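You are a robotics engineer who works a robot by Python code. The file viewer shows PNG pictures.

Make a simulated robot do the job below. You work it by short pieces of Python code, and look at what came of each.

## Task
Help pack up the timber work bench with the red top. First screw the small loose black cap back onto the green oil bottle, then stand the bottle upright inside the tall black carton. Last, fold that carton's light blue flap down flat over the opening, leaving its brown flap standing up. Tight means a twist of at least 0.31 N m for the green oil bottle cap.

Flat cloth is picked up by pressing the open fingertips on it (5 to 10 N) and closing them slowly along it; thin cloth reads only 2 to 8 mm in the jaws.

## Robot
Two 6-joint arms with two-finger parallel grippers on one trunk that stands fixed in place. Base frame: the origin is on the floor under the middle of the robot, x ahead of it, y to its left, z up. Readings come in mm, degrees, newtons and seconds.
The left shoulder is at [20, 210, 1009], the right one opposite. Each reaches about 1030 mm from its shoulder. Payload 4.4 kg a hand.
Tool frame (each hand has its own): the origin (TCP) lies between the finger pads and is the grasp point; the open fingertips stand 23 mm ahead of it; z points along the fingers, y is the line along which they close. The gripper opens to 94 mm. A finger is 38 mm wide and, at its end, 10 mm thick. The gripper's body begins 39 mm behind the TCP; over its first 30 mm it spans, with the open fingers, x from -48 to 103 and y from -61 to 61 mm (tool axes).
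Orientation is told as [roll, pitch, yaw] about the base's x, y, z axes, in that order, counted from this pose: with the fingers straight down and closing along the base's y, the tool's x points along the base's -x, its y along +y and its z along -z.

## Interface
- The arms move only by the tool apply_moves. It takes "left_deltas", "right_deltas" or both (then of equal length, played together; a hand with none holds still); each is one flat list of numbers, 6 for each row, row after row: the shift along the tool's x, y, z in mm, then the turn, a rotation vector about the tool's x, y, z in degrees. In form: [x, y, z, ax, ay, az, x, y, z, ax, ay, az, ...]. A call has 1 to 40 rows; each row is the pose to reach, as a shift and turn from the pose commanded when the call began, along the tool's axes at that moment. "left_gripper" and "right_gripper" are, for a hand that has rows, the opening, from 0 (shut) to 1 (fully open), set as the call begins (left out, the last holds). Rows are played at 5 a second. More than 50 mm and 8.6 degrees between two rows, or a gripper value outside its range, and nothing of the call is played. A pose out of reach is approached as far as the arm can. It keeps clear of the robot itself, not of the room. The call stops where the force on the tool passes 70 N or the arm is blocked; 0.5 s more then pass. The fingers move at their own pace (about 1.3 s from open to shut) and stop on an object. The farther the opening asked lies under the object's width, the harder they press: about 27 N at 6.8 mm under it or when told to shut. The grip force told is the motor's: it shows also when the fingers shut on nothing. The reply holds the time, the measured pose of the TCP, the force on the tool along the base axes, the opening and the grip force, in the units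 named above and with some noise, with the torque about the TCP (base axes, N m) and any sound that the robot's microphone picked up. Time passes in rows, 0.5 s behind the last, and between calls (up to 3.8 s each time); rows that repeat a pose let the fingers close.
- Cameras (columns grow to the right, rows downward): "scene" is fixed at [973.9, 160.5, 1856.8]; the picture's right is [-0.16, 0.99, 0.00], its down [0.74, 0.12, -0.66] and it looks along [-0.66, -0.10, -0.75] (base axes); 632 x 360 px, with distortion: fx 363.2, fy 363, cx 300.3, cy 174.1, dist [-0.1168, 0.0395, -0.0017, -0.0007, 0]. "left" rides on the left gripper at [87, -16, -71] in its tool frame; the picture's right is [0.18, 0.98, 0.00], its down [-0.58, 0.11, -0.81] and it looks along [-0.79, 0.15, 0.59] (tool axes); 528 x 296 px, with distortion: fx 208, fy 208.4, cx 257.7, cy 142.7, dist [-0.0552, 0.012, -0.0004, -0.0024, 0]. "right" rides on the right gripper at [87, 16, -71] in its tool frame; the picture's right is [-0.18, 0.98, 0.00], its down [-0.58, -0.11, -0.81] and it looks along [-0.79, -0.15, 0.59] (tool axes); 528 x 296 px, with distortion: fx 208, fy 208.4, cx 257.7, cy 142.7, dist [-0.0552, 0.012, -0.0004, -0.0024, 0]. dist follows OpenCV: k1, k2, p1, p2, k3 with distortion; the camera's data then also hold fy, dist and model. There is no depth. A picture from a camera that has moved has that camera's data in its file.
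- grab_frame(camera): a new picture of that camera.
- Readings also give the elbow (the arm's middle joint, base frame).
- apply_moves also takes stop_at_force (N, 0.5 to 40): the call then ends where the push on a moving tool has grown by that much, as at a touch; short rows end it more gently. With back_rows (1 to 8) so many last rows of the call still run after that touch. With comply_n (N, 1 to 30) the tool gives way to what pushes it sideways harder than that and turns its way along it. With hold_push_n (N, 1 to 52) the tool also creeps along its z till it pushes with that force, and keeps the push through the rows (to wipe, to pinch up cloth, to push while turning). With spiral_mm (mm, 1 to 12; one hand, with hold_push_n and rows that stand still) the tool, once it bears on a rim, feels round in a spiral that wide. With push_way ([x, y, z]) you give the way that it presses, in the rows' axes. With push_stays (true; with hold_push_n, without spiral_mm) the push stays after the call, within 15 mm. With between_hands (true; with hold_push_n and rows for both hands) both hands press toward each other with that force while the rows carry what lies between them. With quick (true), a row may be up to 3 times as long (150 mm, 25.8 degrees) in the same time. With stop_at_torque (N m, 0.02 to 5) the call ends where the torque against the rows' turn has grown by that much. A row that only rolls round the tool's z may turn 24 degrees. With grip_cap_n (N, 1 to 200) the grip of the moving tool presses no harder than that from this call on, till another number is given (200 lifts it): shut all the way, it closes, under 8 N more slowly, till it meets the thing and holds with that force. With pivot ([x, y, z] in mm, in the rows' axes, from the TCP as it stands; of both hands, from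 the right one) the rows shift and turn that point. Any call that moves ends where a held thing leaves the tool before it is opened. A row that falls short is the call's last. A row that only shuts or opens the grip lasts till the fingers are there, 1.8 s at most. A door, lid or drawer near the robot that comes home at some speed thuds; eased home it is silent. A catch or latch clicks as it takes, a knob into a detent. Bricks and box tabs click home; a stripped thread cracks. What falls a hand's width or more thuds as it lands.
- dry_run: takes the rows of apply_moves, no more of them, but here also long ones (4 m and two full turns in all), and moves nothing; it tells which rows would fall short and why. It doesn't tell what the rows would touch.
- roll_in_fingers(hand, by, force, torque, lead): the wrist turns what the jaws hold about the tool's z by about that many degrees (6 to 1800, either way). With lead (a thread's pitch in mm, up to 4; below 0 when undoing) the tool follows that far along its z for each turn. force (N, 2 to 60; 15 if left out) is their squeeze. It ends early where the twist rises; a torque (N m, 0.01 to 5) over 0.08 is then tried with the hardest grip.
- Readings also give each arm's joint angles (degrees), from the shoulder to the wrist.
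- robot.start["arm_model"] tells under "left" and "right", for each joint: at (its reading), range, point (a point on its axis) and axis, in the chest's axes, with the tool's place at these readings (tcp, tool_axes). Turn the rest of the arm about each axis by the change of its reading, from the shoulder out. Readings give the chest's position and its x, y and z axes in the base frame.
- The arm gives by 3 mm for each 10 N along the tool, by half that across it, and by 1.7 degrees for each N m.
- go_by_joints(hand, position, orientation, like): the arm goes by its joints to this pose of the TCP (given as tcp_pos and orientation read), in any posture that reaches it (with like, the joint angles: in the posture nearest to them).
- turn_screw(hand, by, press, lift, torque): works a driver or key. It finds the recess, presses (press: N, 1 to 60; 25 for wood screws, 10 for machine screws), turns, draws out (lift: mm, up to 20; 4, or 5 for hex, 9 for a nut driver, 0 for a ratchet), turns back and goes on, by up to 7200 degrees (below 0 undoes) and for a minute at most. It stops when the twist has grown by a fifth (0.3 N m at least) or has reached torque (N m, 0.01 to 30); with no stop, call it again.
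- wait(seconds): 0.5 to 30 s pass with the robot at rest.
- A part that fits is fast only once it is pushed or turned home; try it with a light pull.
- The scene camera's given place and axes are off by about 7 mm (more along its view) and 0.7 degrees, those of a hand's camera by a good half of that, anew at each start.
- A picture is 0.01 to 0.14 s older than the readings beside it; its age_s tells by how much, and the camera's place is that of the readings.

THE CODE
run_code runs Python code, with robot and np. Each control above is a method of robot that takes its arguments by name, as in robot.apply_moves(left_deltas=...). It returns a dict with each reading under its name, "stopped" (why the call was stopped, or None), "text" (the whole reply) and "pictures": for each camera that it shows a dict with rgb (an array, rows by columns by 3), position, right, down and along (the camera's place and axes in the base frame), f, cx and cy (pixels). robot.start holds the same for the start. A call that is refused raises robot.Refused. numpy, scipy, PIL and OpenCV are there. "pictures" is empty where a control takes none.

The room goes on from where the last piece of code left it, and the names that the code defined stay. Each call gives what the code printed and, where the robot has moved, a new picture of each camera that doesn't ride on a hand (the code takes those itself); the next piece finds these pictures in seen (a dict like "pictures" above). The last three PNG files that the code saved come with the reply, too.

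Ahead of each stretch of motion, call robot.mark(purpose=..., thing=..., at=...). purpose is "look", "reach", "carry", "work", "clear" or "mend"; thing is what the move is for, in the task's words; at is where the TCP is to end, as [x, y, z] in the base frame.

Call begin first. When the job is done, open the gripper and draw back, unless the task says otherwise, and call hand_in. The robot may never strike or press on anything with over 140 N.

Request:
begin()

```text
The code runs in /workdir/runs/start0.
clock: 0.0
left_tcp_pos: [460.7, 262.4, 1437.4]
left_orientation: [0.0, -0.1, 6.3]
left_wrist_force: [0.3, -0.2, 0.6]
left_torque: [-0.01, 0.0, -0.02]
left_gripper_width: 93.8
left_gripper_force: 0.0
left_joint angles: [-28.0, 8.7, 0.0, 70.8, -18.9, 109.2, 29.4]
left_elbow: [117.6, 317.0, 1455.2]
right_tcp_pos: [431.6, -123.2, 1446.7]
right_orientation: [0.2, 0.0, 6.2]
right_wrist_force: [-0.3, 0.2, -0.2]
right_torque: [0.01, 0.01, -0.02]
right_gripper_width: 94.0
right_gripper_force: 0.1
right_joint angles: [-43.1, 12.0, 0.0, 71.8, -15.4, 109.5, 33.3]
right_elbow: [121.1, -277.9, 1463.2]
chest position: [-0.1, 0.2, 1009.0]
chest axes: [[1.0, 0.0, 0.0], [0.0, 1.0, 0.0], [0.0, 0.0, 1.0]]
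at 0 s; pictures: scene
```

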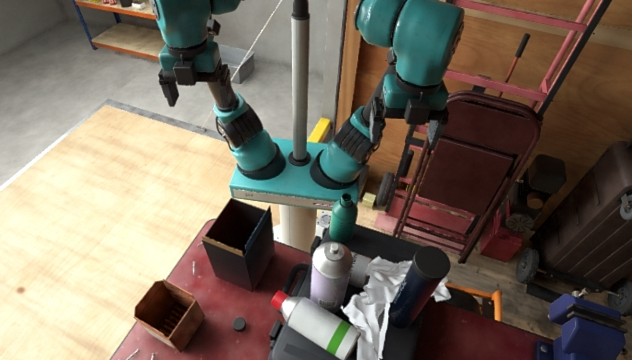

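```python
from PIL import Image
import cv2, json
print(robot.start.keys())
print(robot.start['arm_model'])
print([m for m in dir(robot) if not m.startswith('_')])
def save(p,name,s=2,crop=None):
    im=Image.fromarray(np.array(p['rgb']).astype(np.uint8))
    if crop: im=im.crop(crop)
    im=im.resize((int(im.width*s),int(im.height*s)),Image.LANCZOS); im.save(name)
P={}
for c in ['scene','left','right']:
    r=robot.grab_frame(camera=c); P[c]=r['pictures'][c]
    print({k:v for k,v in P[c].items() if k!='rgb'})
save(P['scene'],'s.png',4,(110,170,470,360))
save(P['left'],'l.png',2.5);save(P['right'],'r.png',2.5)
```

```text
dict_keys(['stopped', 'text', 'clock', 'left_tcp_pos', 'left_orientation', 'left_wrist_force', 'left_torque', 'left_gripper_width', 'left_gripper_force', 'left_joint angles', 'left_elbow', 'right_tcp_pos', 'right_orientation', 'right_wrist_force', 'right_torque', 'right_gripper_width', 'right_gripper_force', 'right_joint angles', 'right_elbow', 'chest position', 'chest axes', 'pictures', 'arm_model'])
{'left': {'at': [-28.02, 8.7, 0.0, 70.76, -18.9, 109.25, 29.38], 'range': [[-129.0, 129.0], [-84.0, 118.0], [0.0, 0.0], [2.0, 147.0], [-164.0, 164.0], [-115.0, 115.0], [-172.0, 172.0]], 'point': [[20.0, 148.4, -167.7], [20.0, 209.6, 0.0], [38.7, 247.8, 133.7], [118.2, 316.9, 446.3], [214.5, 290.0, 522.1], [460.8, 261.5, 605.5], [460.9, 261.7, 535.5]], 'axis': [[0.0, 0.3429, 0.9394], [0.4697, 0.8293, -0.3027], [0.0, 0.0, 0.0], [0.4697, 0.8293, -0.3027], [-0.8679, 0.3711, -0.3301], [0.3921, 0.9199, 0.0032], [-0.0017, -0.0027, 1.0]], 'slides': [False, False, False, False, False, False, False], 'tcp': [461.1, 262.0, 428.5], 'tool_axes': [[-0.994, -0.1096, -0.002], [-0.1096, 0.994, 0.0025], [0.0017, 0.0027, -1.0]]}, 'right': {'at': [-43.05, 11.98, 0.0, 71.79,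 -15.36, 109.52, 33.34], 'range': [[-129.0, 129.0], [-84.0, 118.0], [0.0, 0.0], [2.0, 147.0], [-164.0, 164.0], [-115.0, 115.0], [-172.0, 172.0]], 'point': [[20.0, -148.4, -167.7], [20.0, -209.6, 0.0], [41.3, -238.0, 135.7], [120.2, -275.6, 453.8], [203.1, -221.3, 530.7], [431.1, -124.5, 614.9], [431.0, -124.4, 544.9]], 'axis': [[0.0, 0.3429, -0.9394], [-0.6827, 0.6864, 0.2506], [0.0, 0.0, 0.0], [-0.6827, 0.6864, 0.2506], [0.7264, 0.6003, 0.3346], [-0.6373, 0.7707, 0.0009], [-0.0002, 0.001, -1.0]], 'slides': [False, False, False, False, False, False, False], 'tcp': [431.0, -124.3, 437.9], 'tool_axes': [[-0.9941, -0.1088, 0.0001], [-0.1088, 0.9941, 0.001], [-0.0002, 0.001, -1.0]]}}
['Refused', 'start']
{'position': array([ 973.9,  160.5, 1856.8]), 'right': array([-0.1564,  0.9877,  0.    ]), 'down': array([ 0.7388,  0.117 , -0.6637]), 'along': array([-0.6556, -0.1038, -0.748 ]), 'f': 363.2, 'cx': 300.3, 'cy': 174.1, 'fy': 363.0, 'dist': array([-0.1168,  0.0395, -0.0017, -0.0007,  0.    ]), 'model': 'radial', 'age_s': 0.066}
{'position': array([ 376.4,  234.9, 1508. ]), 'right': array([-0.2917,  0.9565,  0.0034]), 'down': array([0.5632, 0.1689, 0.8089]), 'along': array([ 0.7732,  0.2379, -0.588 ]), 'f': 208.0, 'cx': 257.7, 'cy': 142.7, 'fy': 208.4, 'dist': array([-0.0552,  0.012 , -0.0004, -0.0024,  0.    ]), 'model': 'radial', 'age_s': 0.068}
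{'position': array([ 343.1, -117.6, 1518.8]), 'right': array([ 7.68e-02,  9.97e-01, -3.00e-04]), 'down': array([ 0.5896, -0.0452,  0.8064]), 'along': array([ 0.804 , -0.0621, -0.5913]), 'f': 208.0, 'cx': 257.7, 'cy': 142.7, 'fy': 208.4, 'dist': array([-0.0552,  0.012 , -0.0004, -0.0024,  0.    ]), 'model': 'radial', 'age_s': 0.099}
at 0 s; pictures: s.png, l.png, r.png
```

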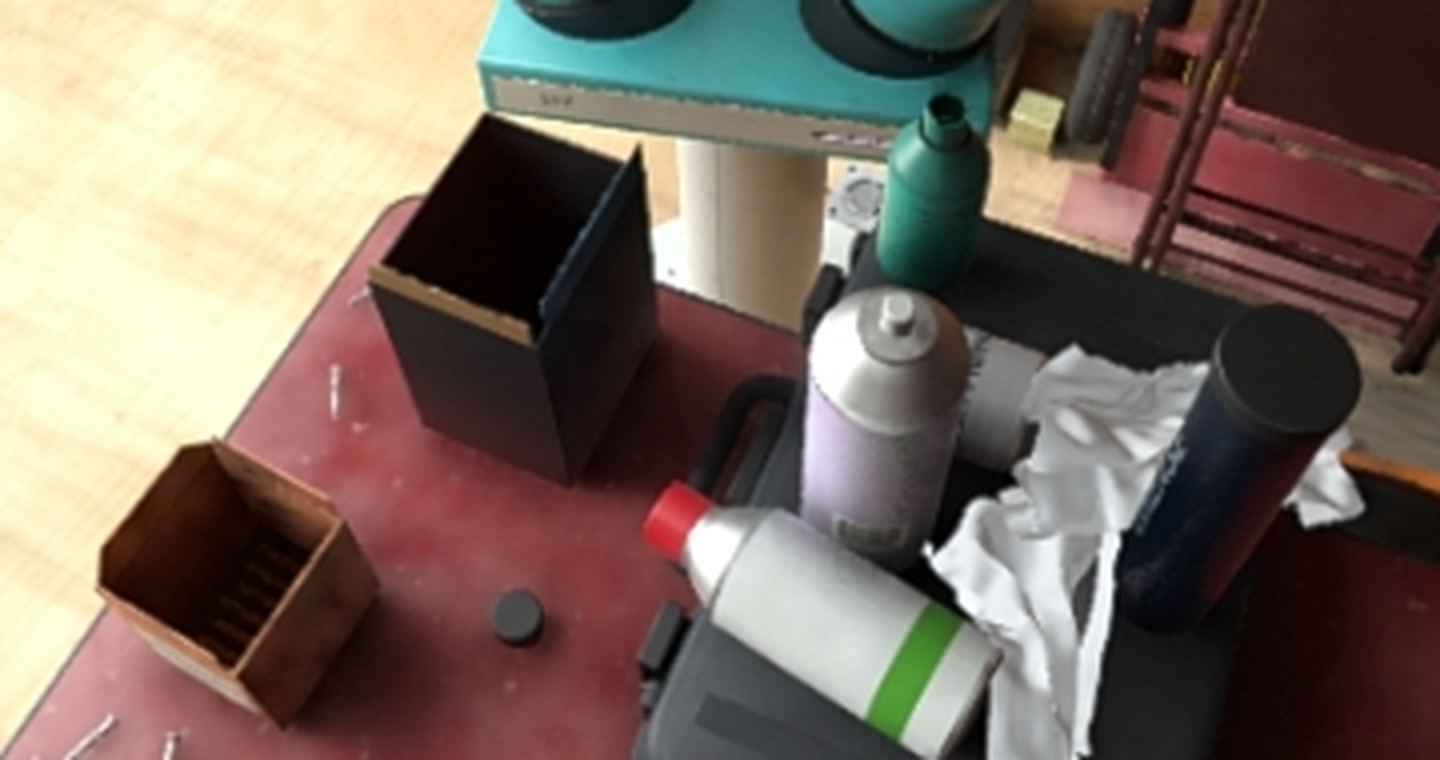

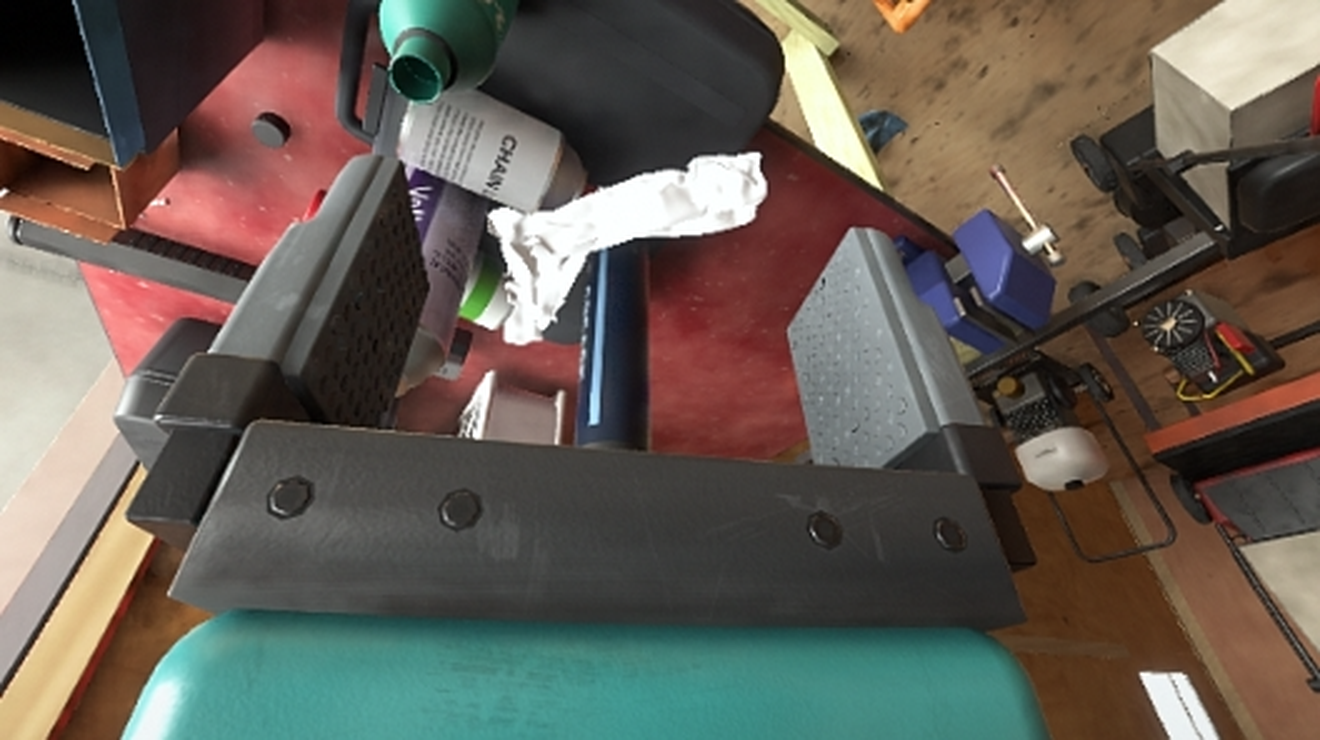

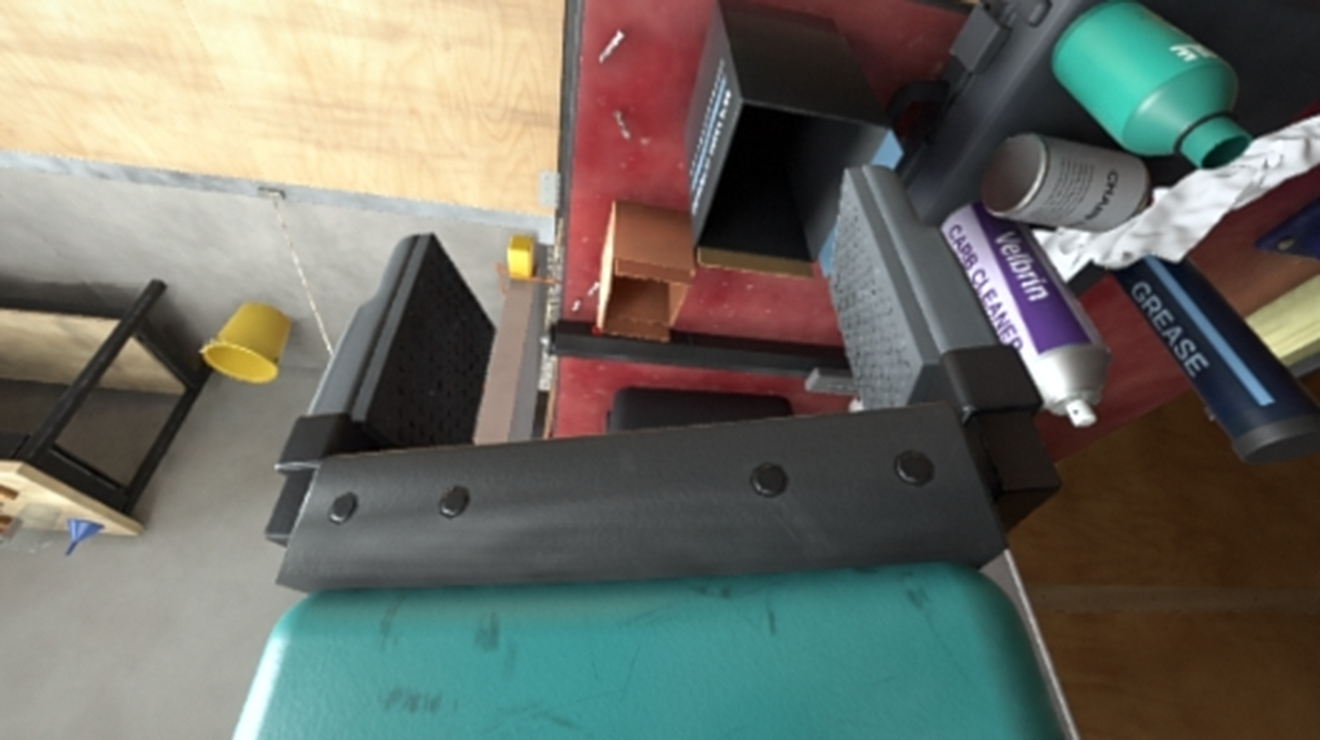

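```python
from scipy.spatial.transform import Rotation as Rot
from PIL import ImageDraw
def K(p): return np.array([[p['f'],0,p['cx']],[0,p['fy'],p['cy']],[0,0,1.]])
def ray(p,uv):
    n=cv2.undistortPointsIter(np.array([[uv]],dtype=np.float64),K(p),np.array(p['dist']),None,None,(cv2.TERM_CRITERIA_COUNT|cv2.TERM_CRITERIA_EPS,100,1e-9))[0,0]
    d=n[0]*np.array(p['right'])+n[1]*np.array(p['down'])+np.array(p['along'])
    return np.array(p['position'],float),d/np.linalg.norm(d)
def proj(p,X):
    X=np.atleast_2d(np.array(X,float))-p['position']
    C=np.stack([X@p['right'],X@p['down'],X@p['along']],1)
    uv,_=cv2.projectPoints(C,np.zeros(3),np.zeros(3),K(p),np.array(p['dist']))
    return uv[:,0]
def tri(obs):
    A=np.zeros((3,3));b=np.zeros(3)
    for p,uv in obs:
        o,d=ray(p,uv);M=np.eye(3)-np.outer(d,d);A+=M;b+=M@o
    X=np.linalg.solve(A,b)
    return X.round(1),[ (proj(p,X)[0]-uv).round(1) for p,uv in obs]
def atz(p,uv,z):
    o,d=ray(p,uv);return (o+d*(z-o[2])/d[2]).round(1)
def zoom(p,name,crop,s=8,gamma=1.0,pts=None,step=10,lines=None):
    a=np.array(p['rgb']).astype(float)/255
    im=Image.fromarray((a**gamma*255).astype(np.uint8)).crop(crop)
    im=im.resize((int(im.width*s),int(im.height*s)),Image.BICUBIC)
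    d=ImageDraw.Draw(im)
    T=lambda u,v:((u-crop[0]+.5)*s,(v-crop[1]+.5)*s)
    for u in range((crop[0]//step+1)*step,crop[2],step):
        x=T(u,0)[0];d.line([(x,0),(x,8)],fill='yellow');d.text((x+2,8),str(u),fill='yellow')
        for v in range((crop[1]//step+1)*step,crop[3],step):
            y=T(0,v)[1];d.ellipse([x-1,y-1,x+1,y+1],fill='yellow')
    for v in range((crop[1]//step+1)*step,crop[3],step):
        y=T(0,v)[1];d.line([(0,y),(8,y)],fill='yellow');d.text((10,y-5),str(v),fill='yellow')
    if pts is not None:
        for u,v in proj(p,pts):
            x,y=T(u,v);d.ellipse([x-2,y-2,x+2,y+2],fill='cyan')
    if lines is not None:
        for L in lines:
            d.line([T(u,v) for u,v in proj(p,L)],fill='cyan')
    im.save(name);return im
def avg(c,n=8):
    ps=[robot.grab_frame(camera=c)['pictures'][c] for i in range(n)]
    p=dict(ps[-1]);p['rgb']=np.mean([np.array(q['rgb'],float) for q in ps],0)
    for k in ['position','right','down','along']: p[k]=np.mean([q[k] for q in ps],0)
    return p
P0={c:avg(c) for c in ['scene','left','right']}
zoom(P0['scene'],'s.png',(190,180,380,345),7,0.6)
zoom(P0['left'],'l.png',(0,0,230,120),6,0.6)
zoom(P0['right'],'r.png',(250,0,528,140),5,0.6)
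```

```text
at 0 s; pictures: s.png, l.png, r.png
```

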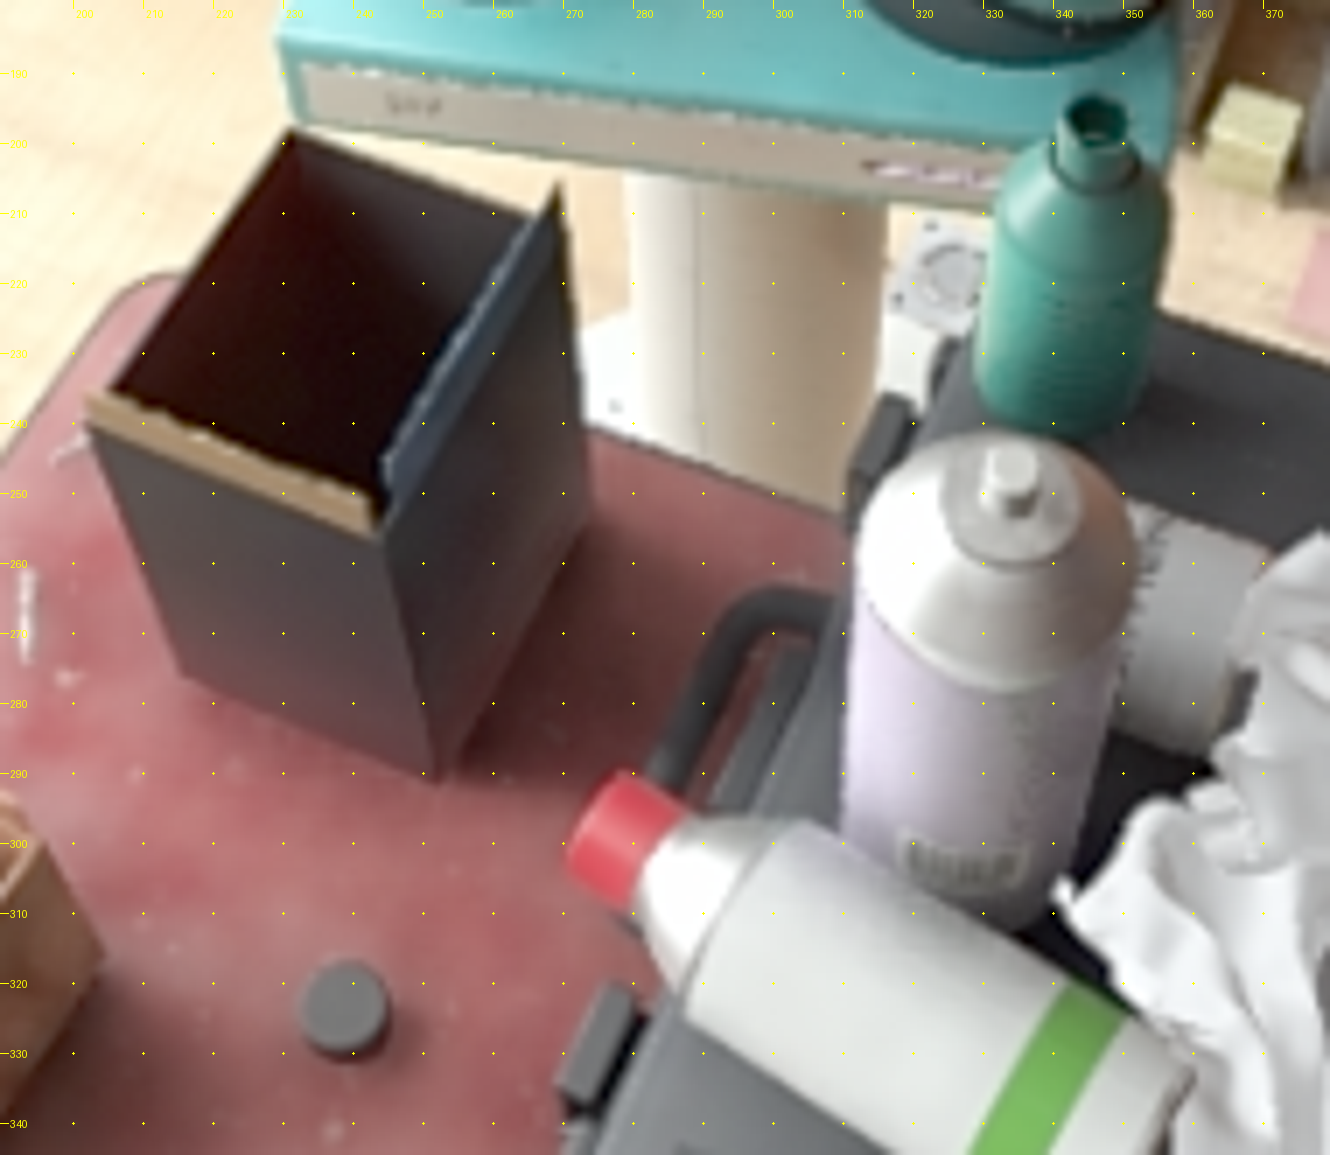

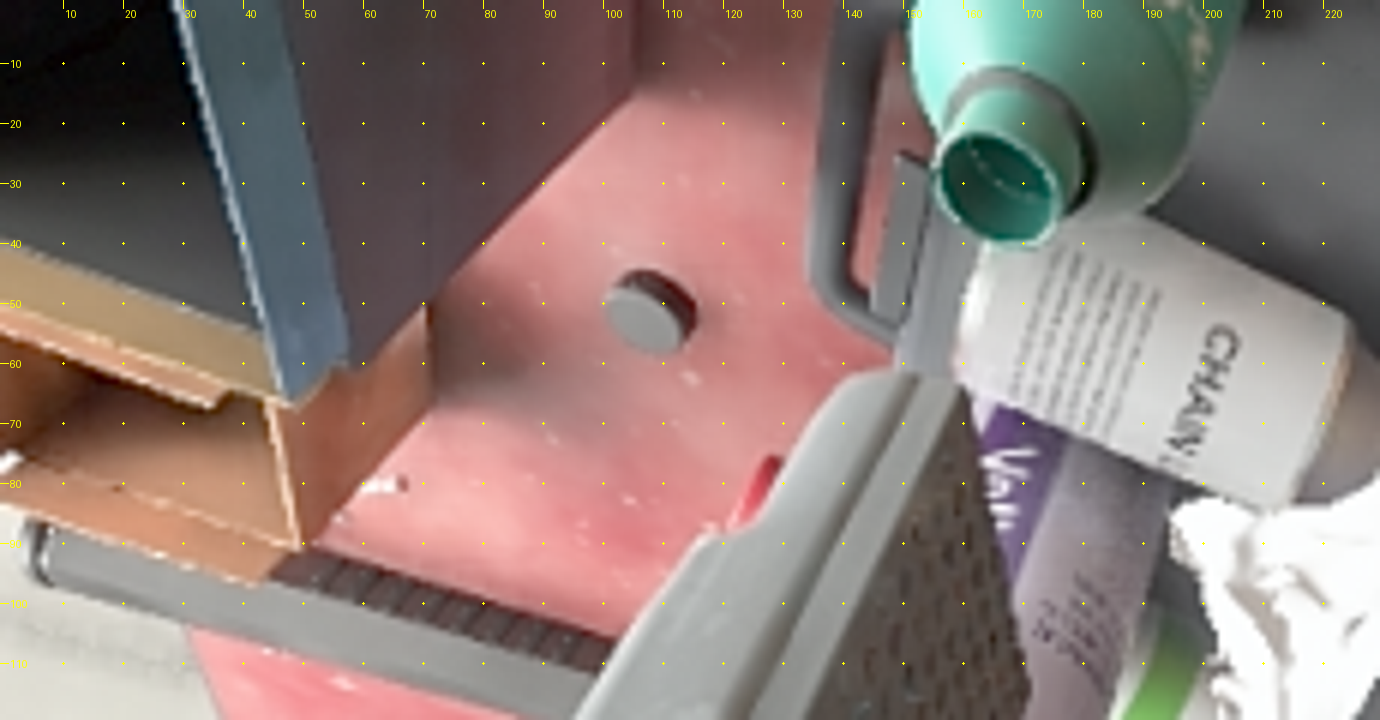

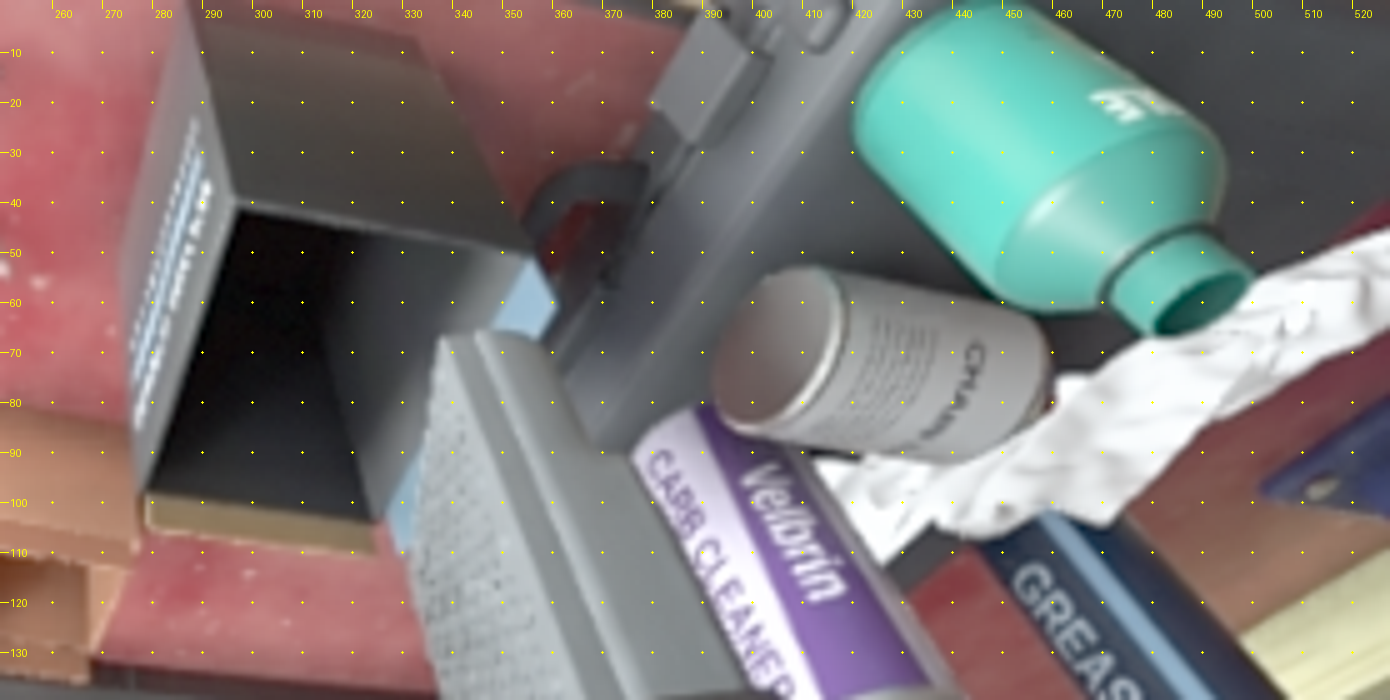

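```python
S,L,R=P0['scene'],P0['left'],P0['right']
print('neck',tri([(S,(345.8,197)),(L,(165.5,30.7)),(R,(490,60.5))]))
print('neck SL',tri([(S,(345.8,197)),(L,(165.5,30.7))]))
print('neck LR',tri([(L,(165.5,30.7)),(R,(490,60.5))]))
print('cap',tri([(S,(238.6,323)),(L,(106.8,52.6))]))
print('carton near-right top',tri([(S,(231,198)),(R,(296.5,40))]))
print('carton far-right top',tri([(S,(202.5,240.5)),(R,(278.5,98))]))
print('carton far-left top',tri([(S,(243.5,256.5)),(R,(325.5,104)),(L,(57.5,60))]))
print('carton near-left top',tri([(S,(269.5,212)),(R,(356,51))]))
print('blue near tip',tri([(S,(269.3,205)),(R,(361,61))]))
print('blue far tip',tri([(S,(244.5,245)),(L,(47.5,67))]))
print('brown right tip',tri([(S,(202.5,235.5)),(R,(278.7,104.5))]))
print('brown left tip',tri([(S,(242.5,250.5)),(R,(324.5,110.5)),(L,(46,66))]))
print('carton near-left bottom',tri([(S,(274,252)),(R,(333,7.5))]))
print('carton far-left bottom',tri([(S,(252.3,291.3)),(L,(105.5,15))]))
print('spray top',tri([(S,(334,246)),(R,(433,167))]))
print('grease top',tri([(S,(431.5,262)),(R,(512,176))]))
print('red cap',tri([(S,(278,298)),(L,(128,80))]))
```

```text
neck (array([ 510.2,  176.6, 1278.4]), [array([-1.9, -1.6]), array([5.3, 2.7]), array([-1.8, -0.1])])
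neck SL (array([ 510.5,  175.8, 1276.5]), [array([-2.4, -1. ]), array([5. , 1.9])])
neck LR (array([ 506.2,  172.5, 1283.7]), [array([-0.1,  0.5]), array([ 0.2, -0.4])])
cap (array([ 725.4,  -19.8, 1059.8]), [array([-1.9, -1.2]), array([2.5, 0.7])])
carton near-right top (array([ 504.5,  -71.5, 1212.3]), [array([ 0.1, -0. ]), array([-0.1,  0.1])])
carton far-right top (array([ 620.2,  -99.3, 1209.9]), [array([ 0.6, -0. ]), array([-0.5,  0.2])])
carton far-left top (array([ 639.7,   -8.2, 1214.5]), [array([-0.6, -2.3]), array([-1.8,  0.8]), array([5.3, 0.9])])
carton near-left top (array([ 528.1,   23.1, 1212.6]), [array([ 0.5, -0.2]), array([-0.7,  0.3])])
blue near tip (array([ 528.8,   24. , 1238.9]), [array([ 0.2, -0.1]), array([-0.3,  0.1])])
blue far tip (array([ 632. ,   -6.6, 1242.9]), [array([-1.6, -1.4]), array([3.8, 0.7])])
brown right tip (array([ 619.2,  -98. , 1228. ]), [array([-0.5, -0. ]), array([ 0.5, -0.2])])
brown left tip (array([ 637.6,  -11.7, 1234.1]), [array([-2.3, -2.5]), array([-0.5,  0.7]), array([6.6, 0.6])])
carton near-left bottom (array([ 529.4,   24.7, 1041.1]), [array([ 0.8, -0.3]), array([-1. ,  0.5])])
carton far-left bottom (array([ 642.7,   -9.6, 1045.8]), [array([-1.4, -1. ]), array([2.3, 0.8])])
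spray top (array([ 672. ,  166.3, 1346.9]), [array([-0.7,  0.4]), array([ 0.9, -0. ])])
grease top (array([ 690.3,  314.8, 1363.4]), [array([-1.7,  1.5]), array([3. , 0.4])])
red cap (array([ 697. ,   67.8, 1166.1]), [array([-2.1, -1.2]), array([2.7, 0.7])])
at 0 s; pictures: none, as the robot has not moved
```

```python
zoom(S,'a.png',(140,0,290,130),8,0.6)
zoom(S,'b.png',(340,30,480,170),8,0.6)
zoom(S,'c.png',(300,180,480,345),7,0.5)
```

```text
at 0 s; pictures: a.png, b.png, c.png
```

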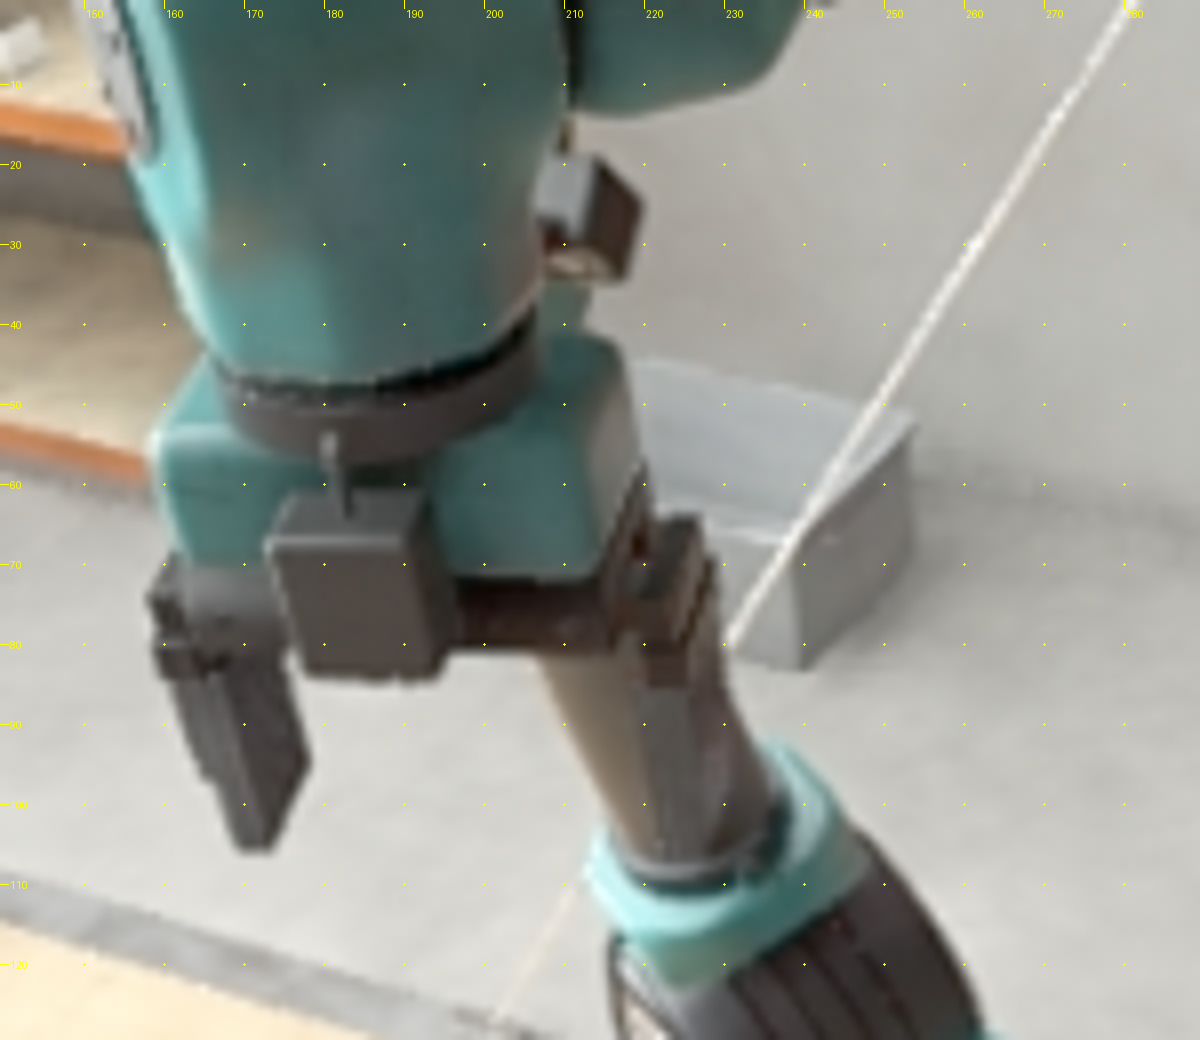

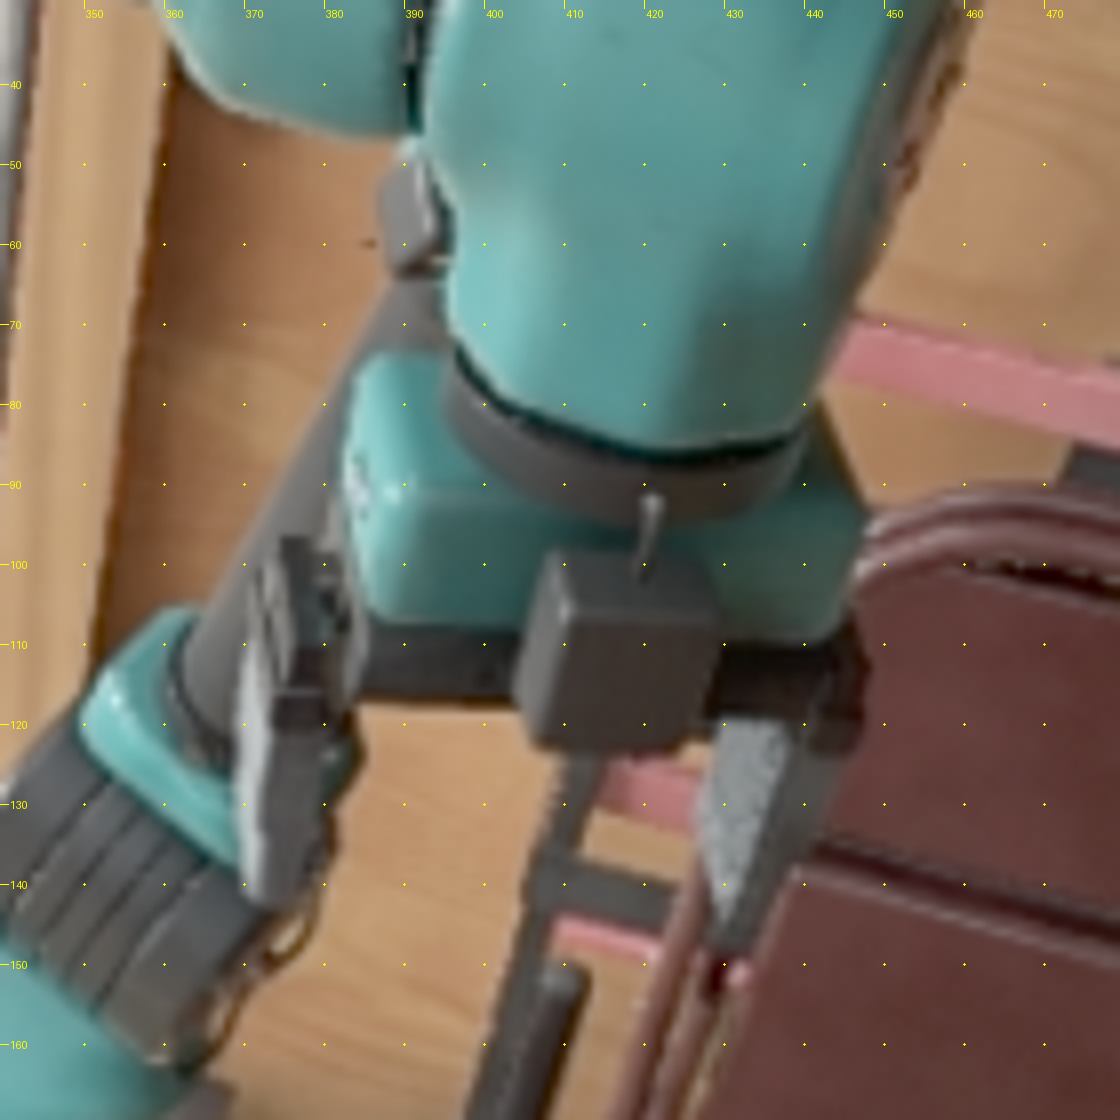

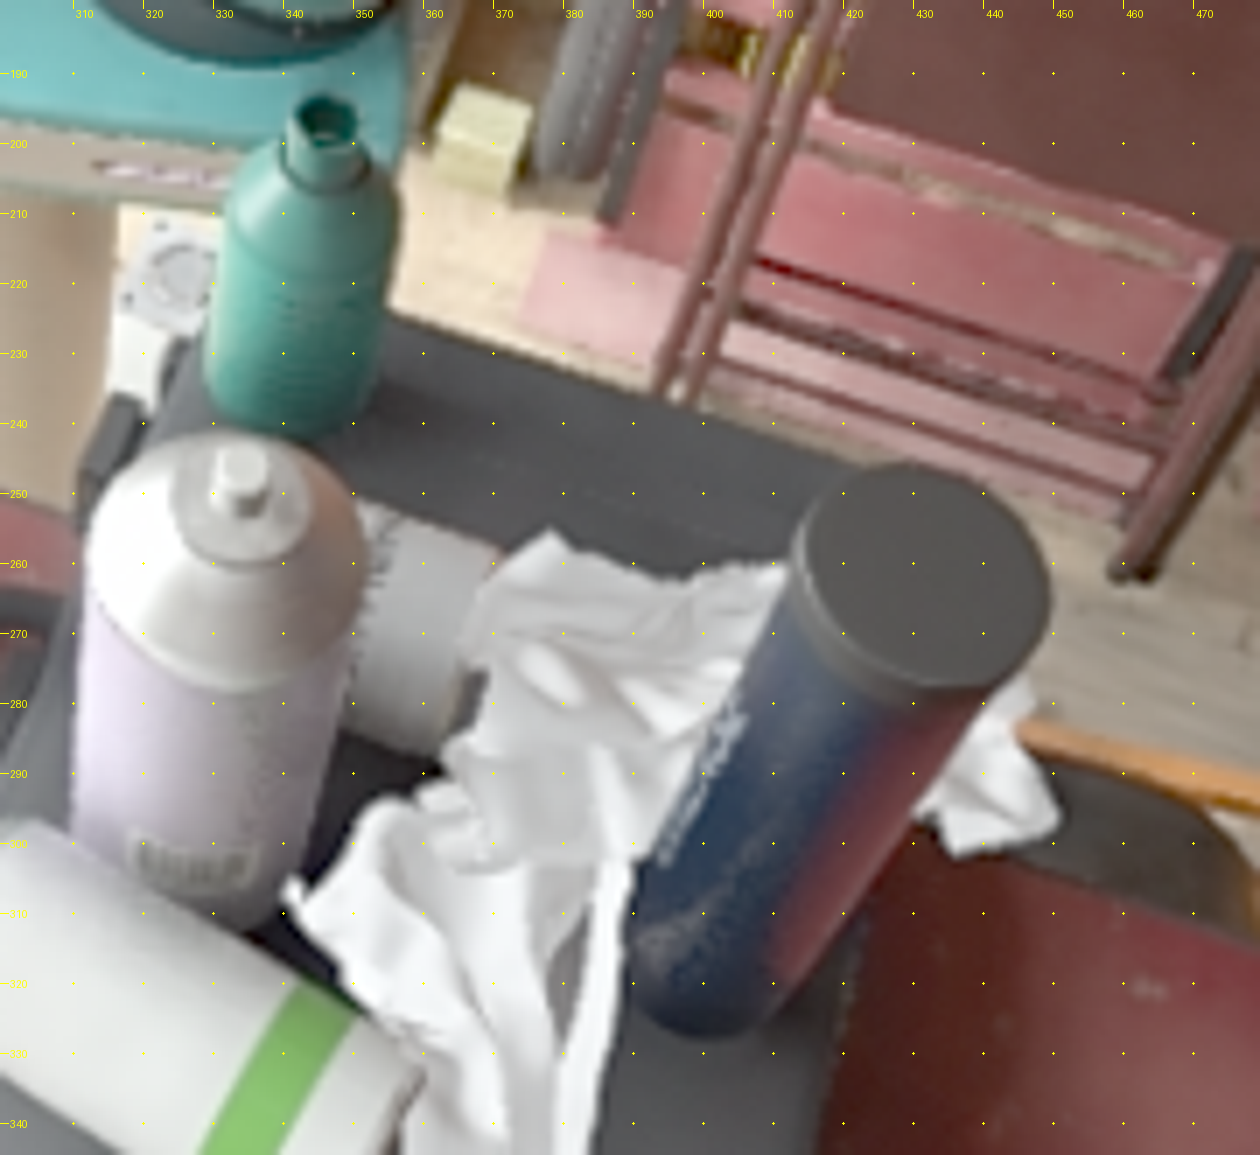

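```python
from scipy.optimize import least_squares
R0=np.diag([-1.,1,-1])
def o2R(o): return Rot.from_euler('xyz',o,degrees=True).as_matrix()@R0
def R2o(M): return Rot.from_matrix(M@R0).as_euler('xyz',degrees=True)
AM=robot.start['arm_model']; CH=np.array([0,0,1009.])
def fk(h,q,full=False):
    m=AM[h];M=np.eye(3);t=np.zeros(3);pts=[]
    for i in range(7):
        a=np.array(m['axis'][i]);p=np.array(m['point'][i])
        pts.append(M@p+t+CH)
        if np.linalg.norm(a)<.5: continue
        Ri=Rot.from_rotvec(a/np.linalg.norm(a)*np.radians(q[i]-m['at'][i])).as_matrix()
        t=t+M@(p-Ri@p);M=M@Ri
    pos=M@np.array(m['tcp'])+t+CH;Rt=M@np.array(m['tool_axes']).T
    return (pos,Rt,np.array(pts)) if full else (pos,Rt)
def ik(h,pos,Rt,q0):
    idx=[0,1,3,4,5,6]
    def f(x):
        q=np.zeros(7);q[idx]=x;p,M=fk(h,q)
        return np.r_[p-pos,300*Rot.from_matrix(M@Rt.T).as_rotvec()]
    s=least_squares(f,np.array(q0,float)[idx],method='lm');q=np.zeros(7);q[idx]=s.x
    rg=np.array(AM[h]['range']);mg=np.minimum(q-rg[:,0],rg[:,1]-q)[idx].min()
    return q.round(1),round(float(np.abs(s.fun).max()),1),round(float(mg),1)
st=robot.start
def pose(r,h): return np.array(r[h+'_tcp_pos'],float),o2R(r[h+'_orientation'])
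def toolpts(h,r):
    p,M=pose(r,h)
    Ls=[]
    for s in (1,-1):
        Ls.append([[19,47*s,-39],[19,47*s,0],[6,47*s,23],[-6,47*s,23],[-19,47*s,0],[-19,47*s,-39]])
        Ls.append([[6,47*s,23],[6,57*s,23],[-6,57*s,23],[-6,47*s,23]])
    return [np.array(l)@M.T+p for l in Ls]
zoom(S,'a.png',(140,40,460,170),4.5,0.6,lines=toolpts('left',st)+toolpts('right',st))
zoom(L,'b.png',(30,40,430,260),3.5,0.6,lines=toolpts('left',st),step=20)
zoom(R,'c.png',(90,40,490,260),3.5,0.6,lines=toolpts('right',st),step=20)
r=robot.grab_frame(camera='left');print(r['text']);print(r.keys())
```

```text
taken
dict_keys(['stopped', 'text', 'taken', 'pictures'])
at 0 s; pictures: a.png, b.png, c.png
```

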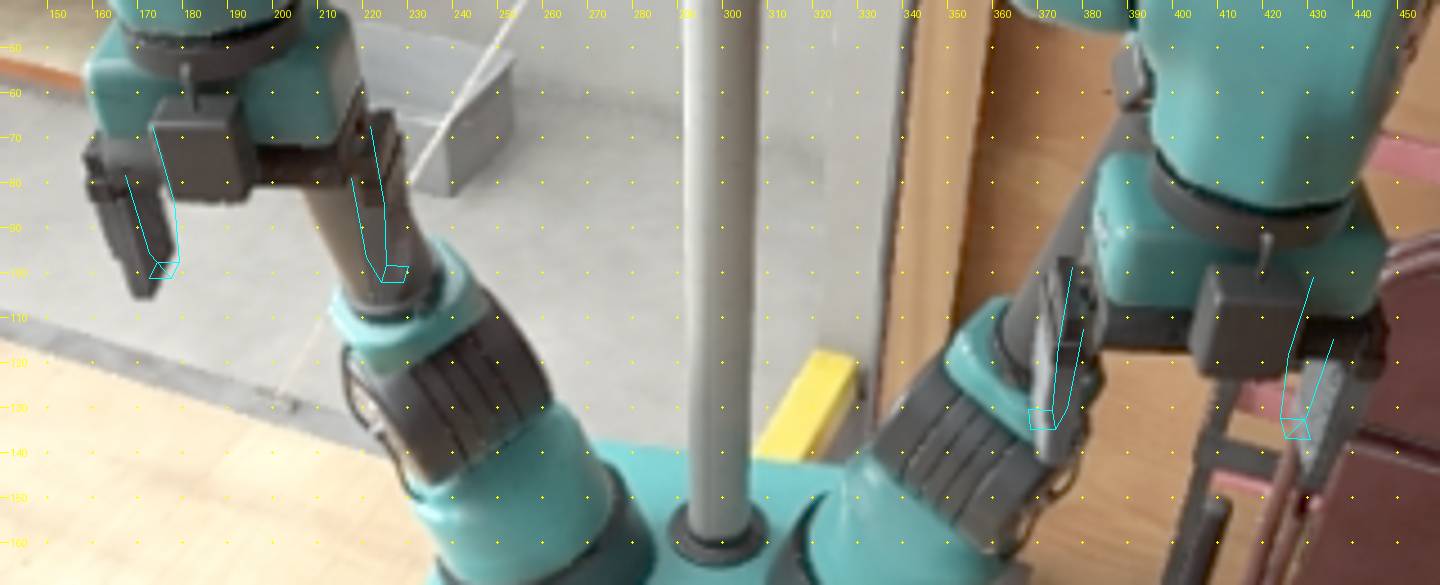

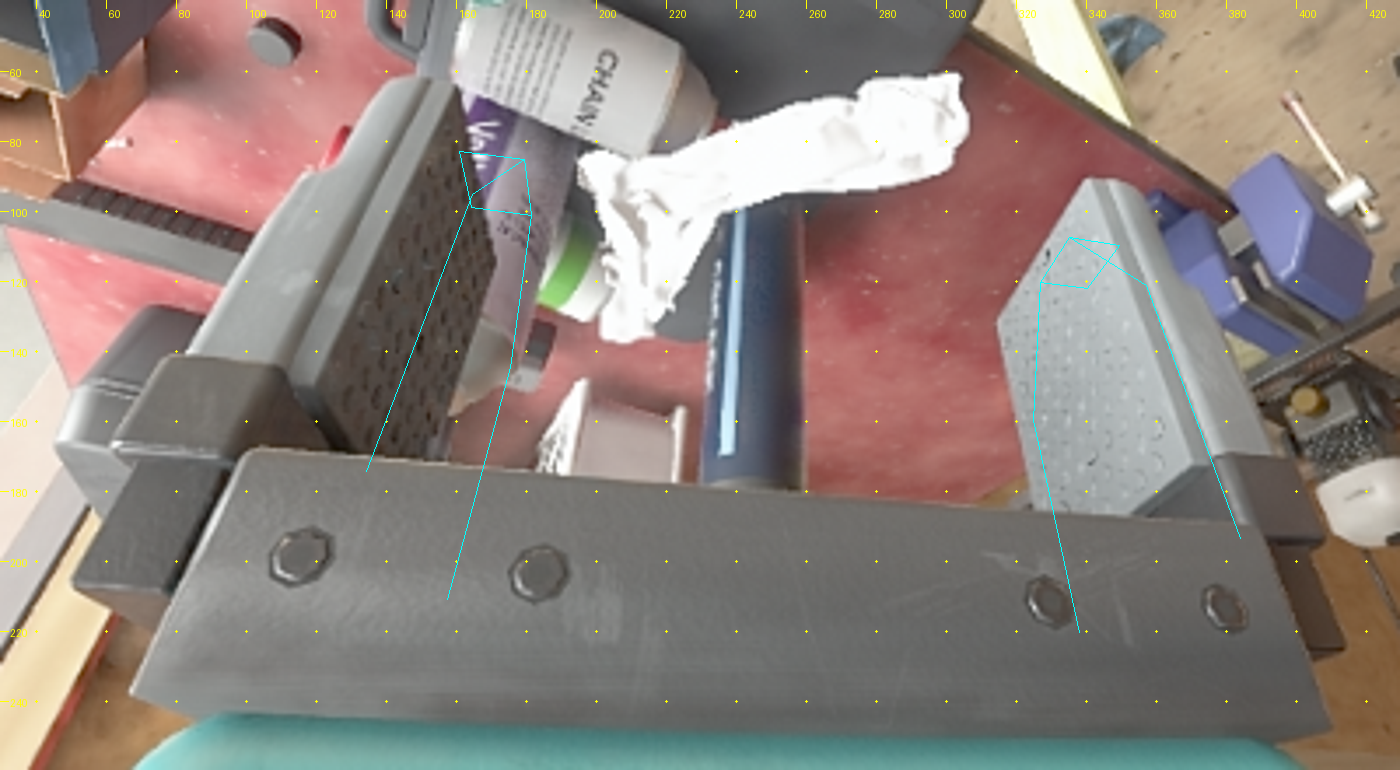

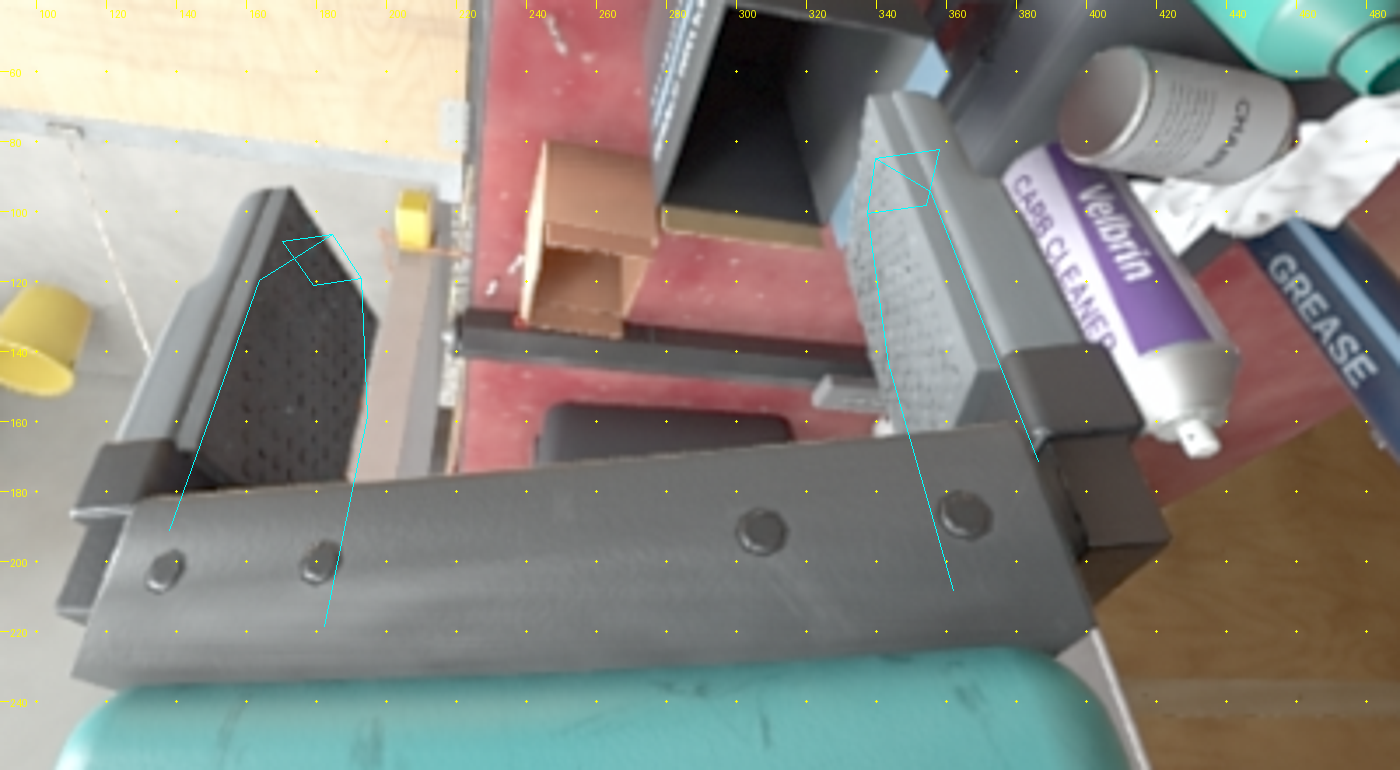

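```python
def toolpts(h,r,w=None):
    p,M=pose(r,h);w=(r[h+'_gripper_width'] if w is None else w)/2
    Ls=[]
    for s in (1,-1):
        Ls.append([[19,w*s,-23],[19,w*s,23],[-19,w*s,23],[-19,w*s,-23],[19,w*s,-23]])
        Ls.append([[19,w*s,23],[19,(w+10)*s,23],[-19,(w+10)*s,23],[-19,w*s,23]])
    return [np.array(l)@M.T+p for l in Ls]
a=zoom(S,'a.png',(150,60,240,120),8,0.6,lines=toolpts('right',st));b=zoom(S,'a.png',(360,100,450,160),8,0.6,lines=toolpts('left',st))
def hcat(ims,name):
    W=sum(i.width for i in ims);H=max(i.height for i in ims);o=Image.new('RGB',(W,H));x=0
    for i in ims:o.paste(i,(x,0));x+=i.width
    o.save(name)
hcat([a,b],'a.png')
hcat([zoom(L,'b.png',(90,50,190,180),7,0.6,lines=toolpts('left',st)),zoom(L,'b.png',(300,70,400,200),7,0.6,lines=toolpts('left',st))],'b.png')
hcat([zoom(R,'c.png',(120,70,220,200),7,0.6,lines=toolpts('right',st)),zoom(R,'c.png',(310,50,410,180),7,0.6,lines=toolpts('right',st))],'c.png')
```

```text
at 0 s; pictures: a.png, b.png, c.png
```

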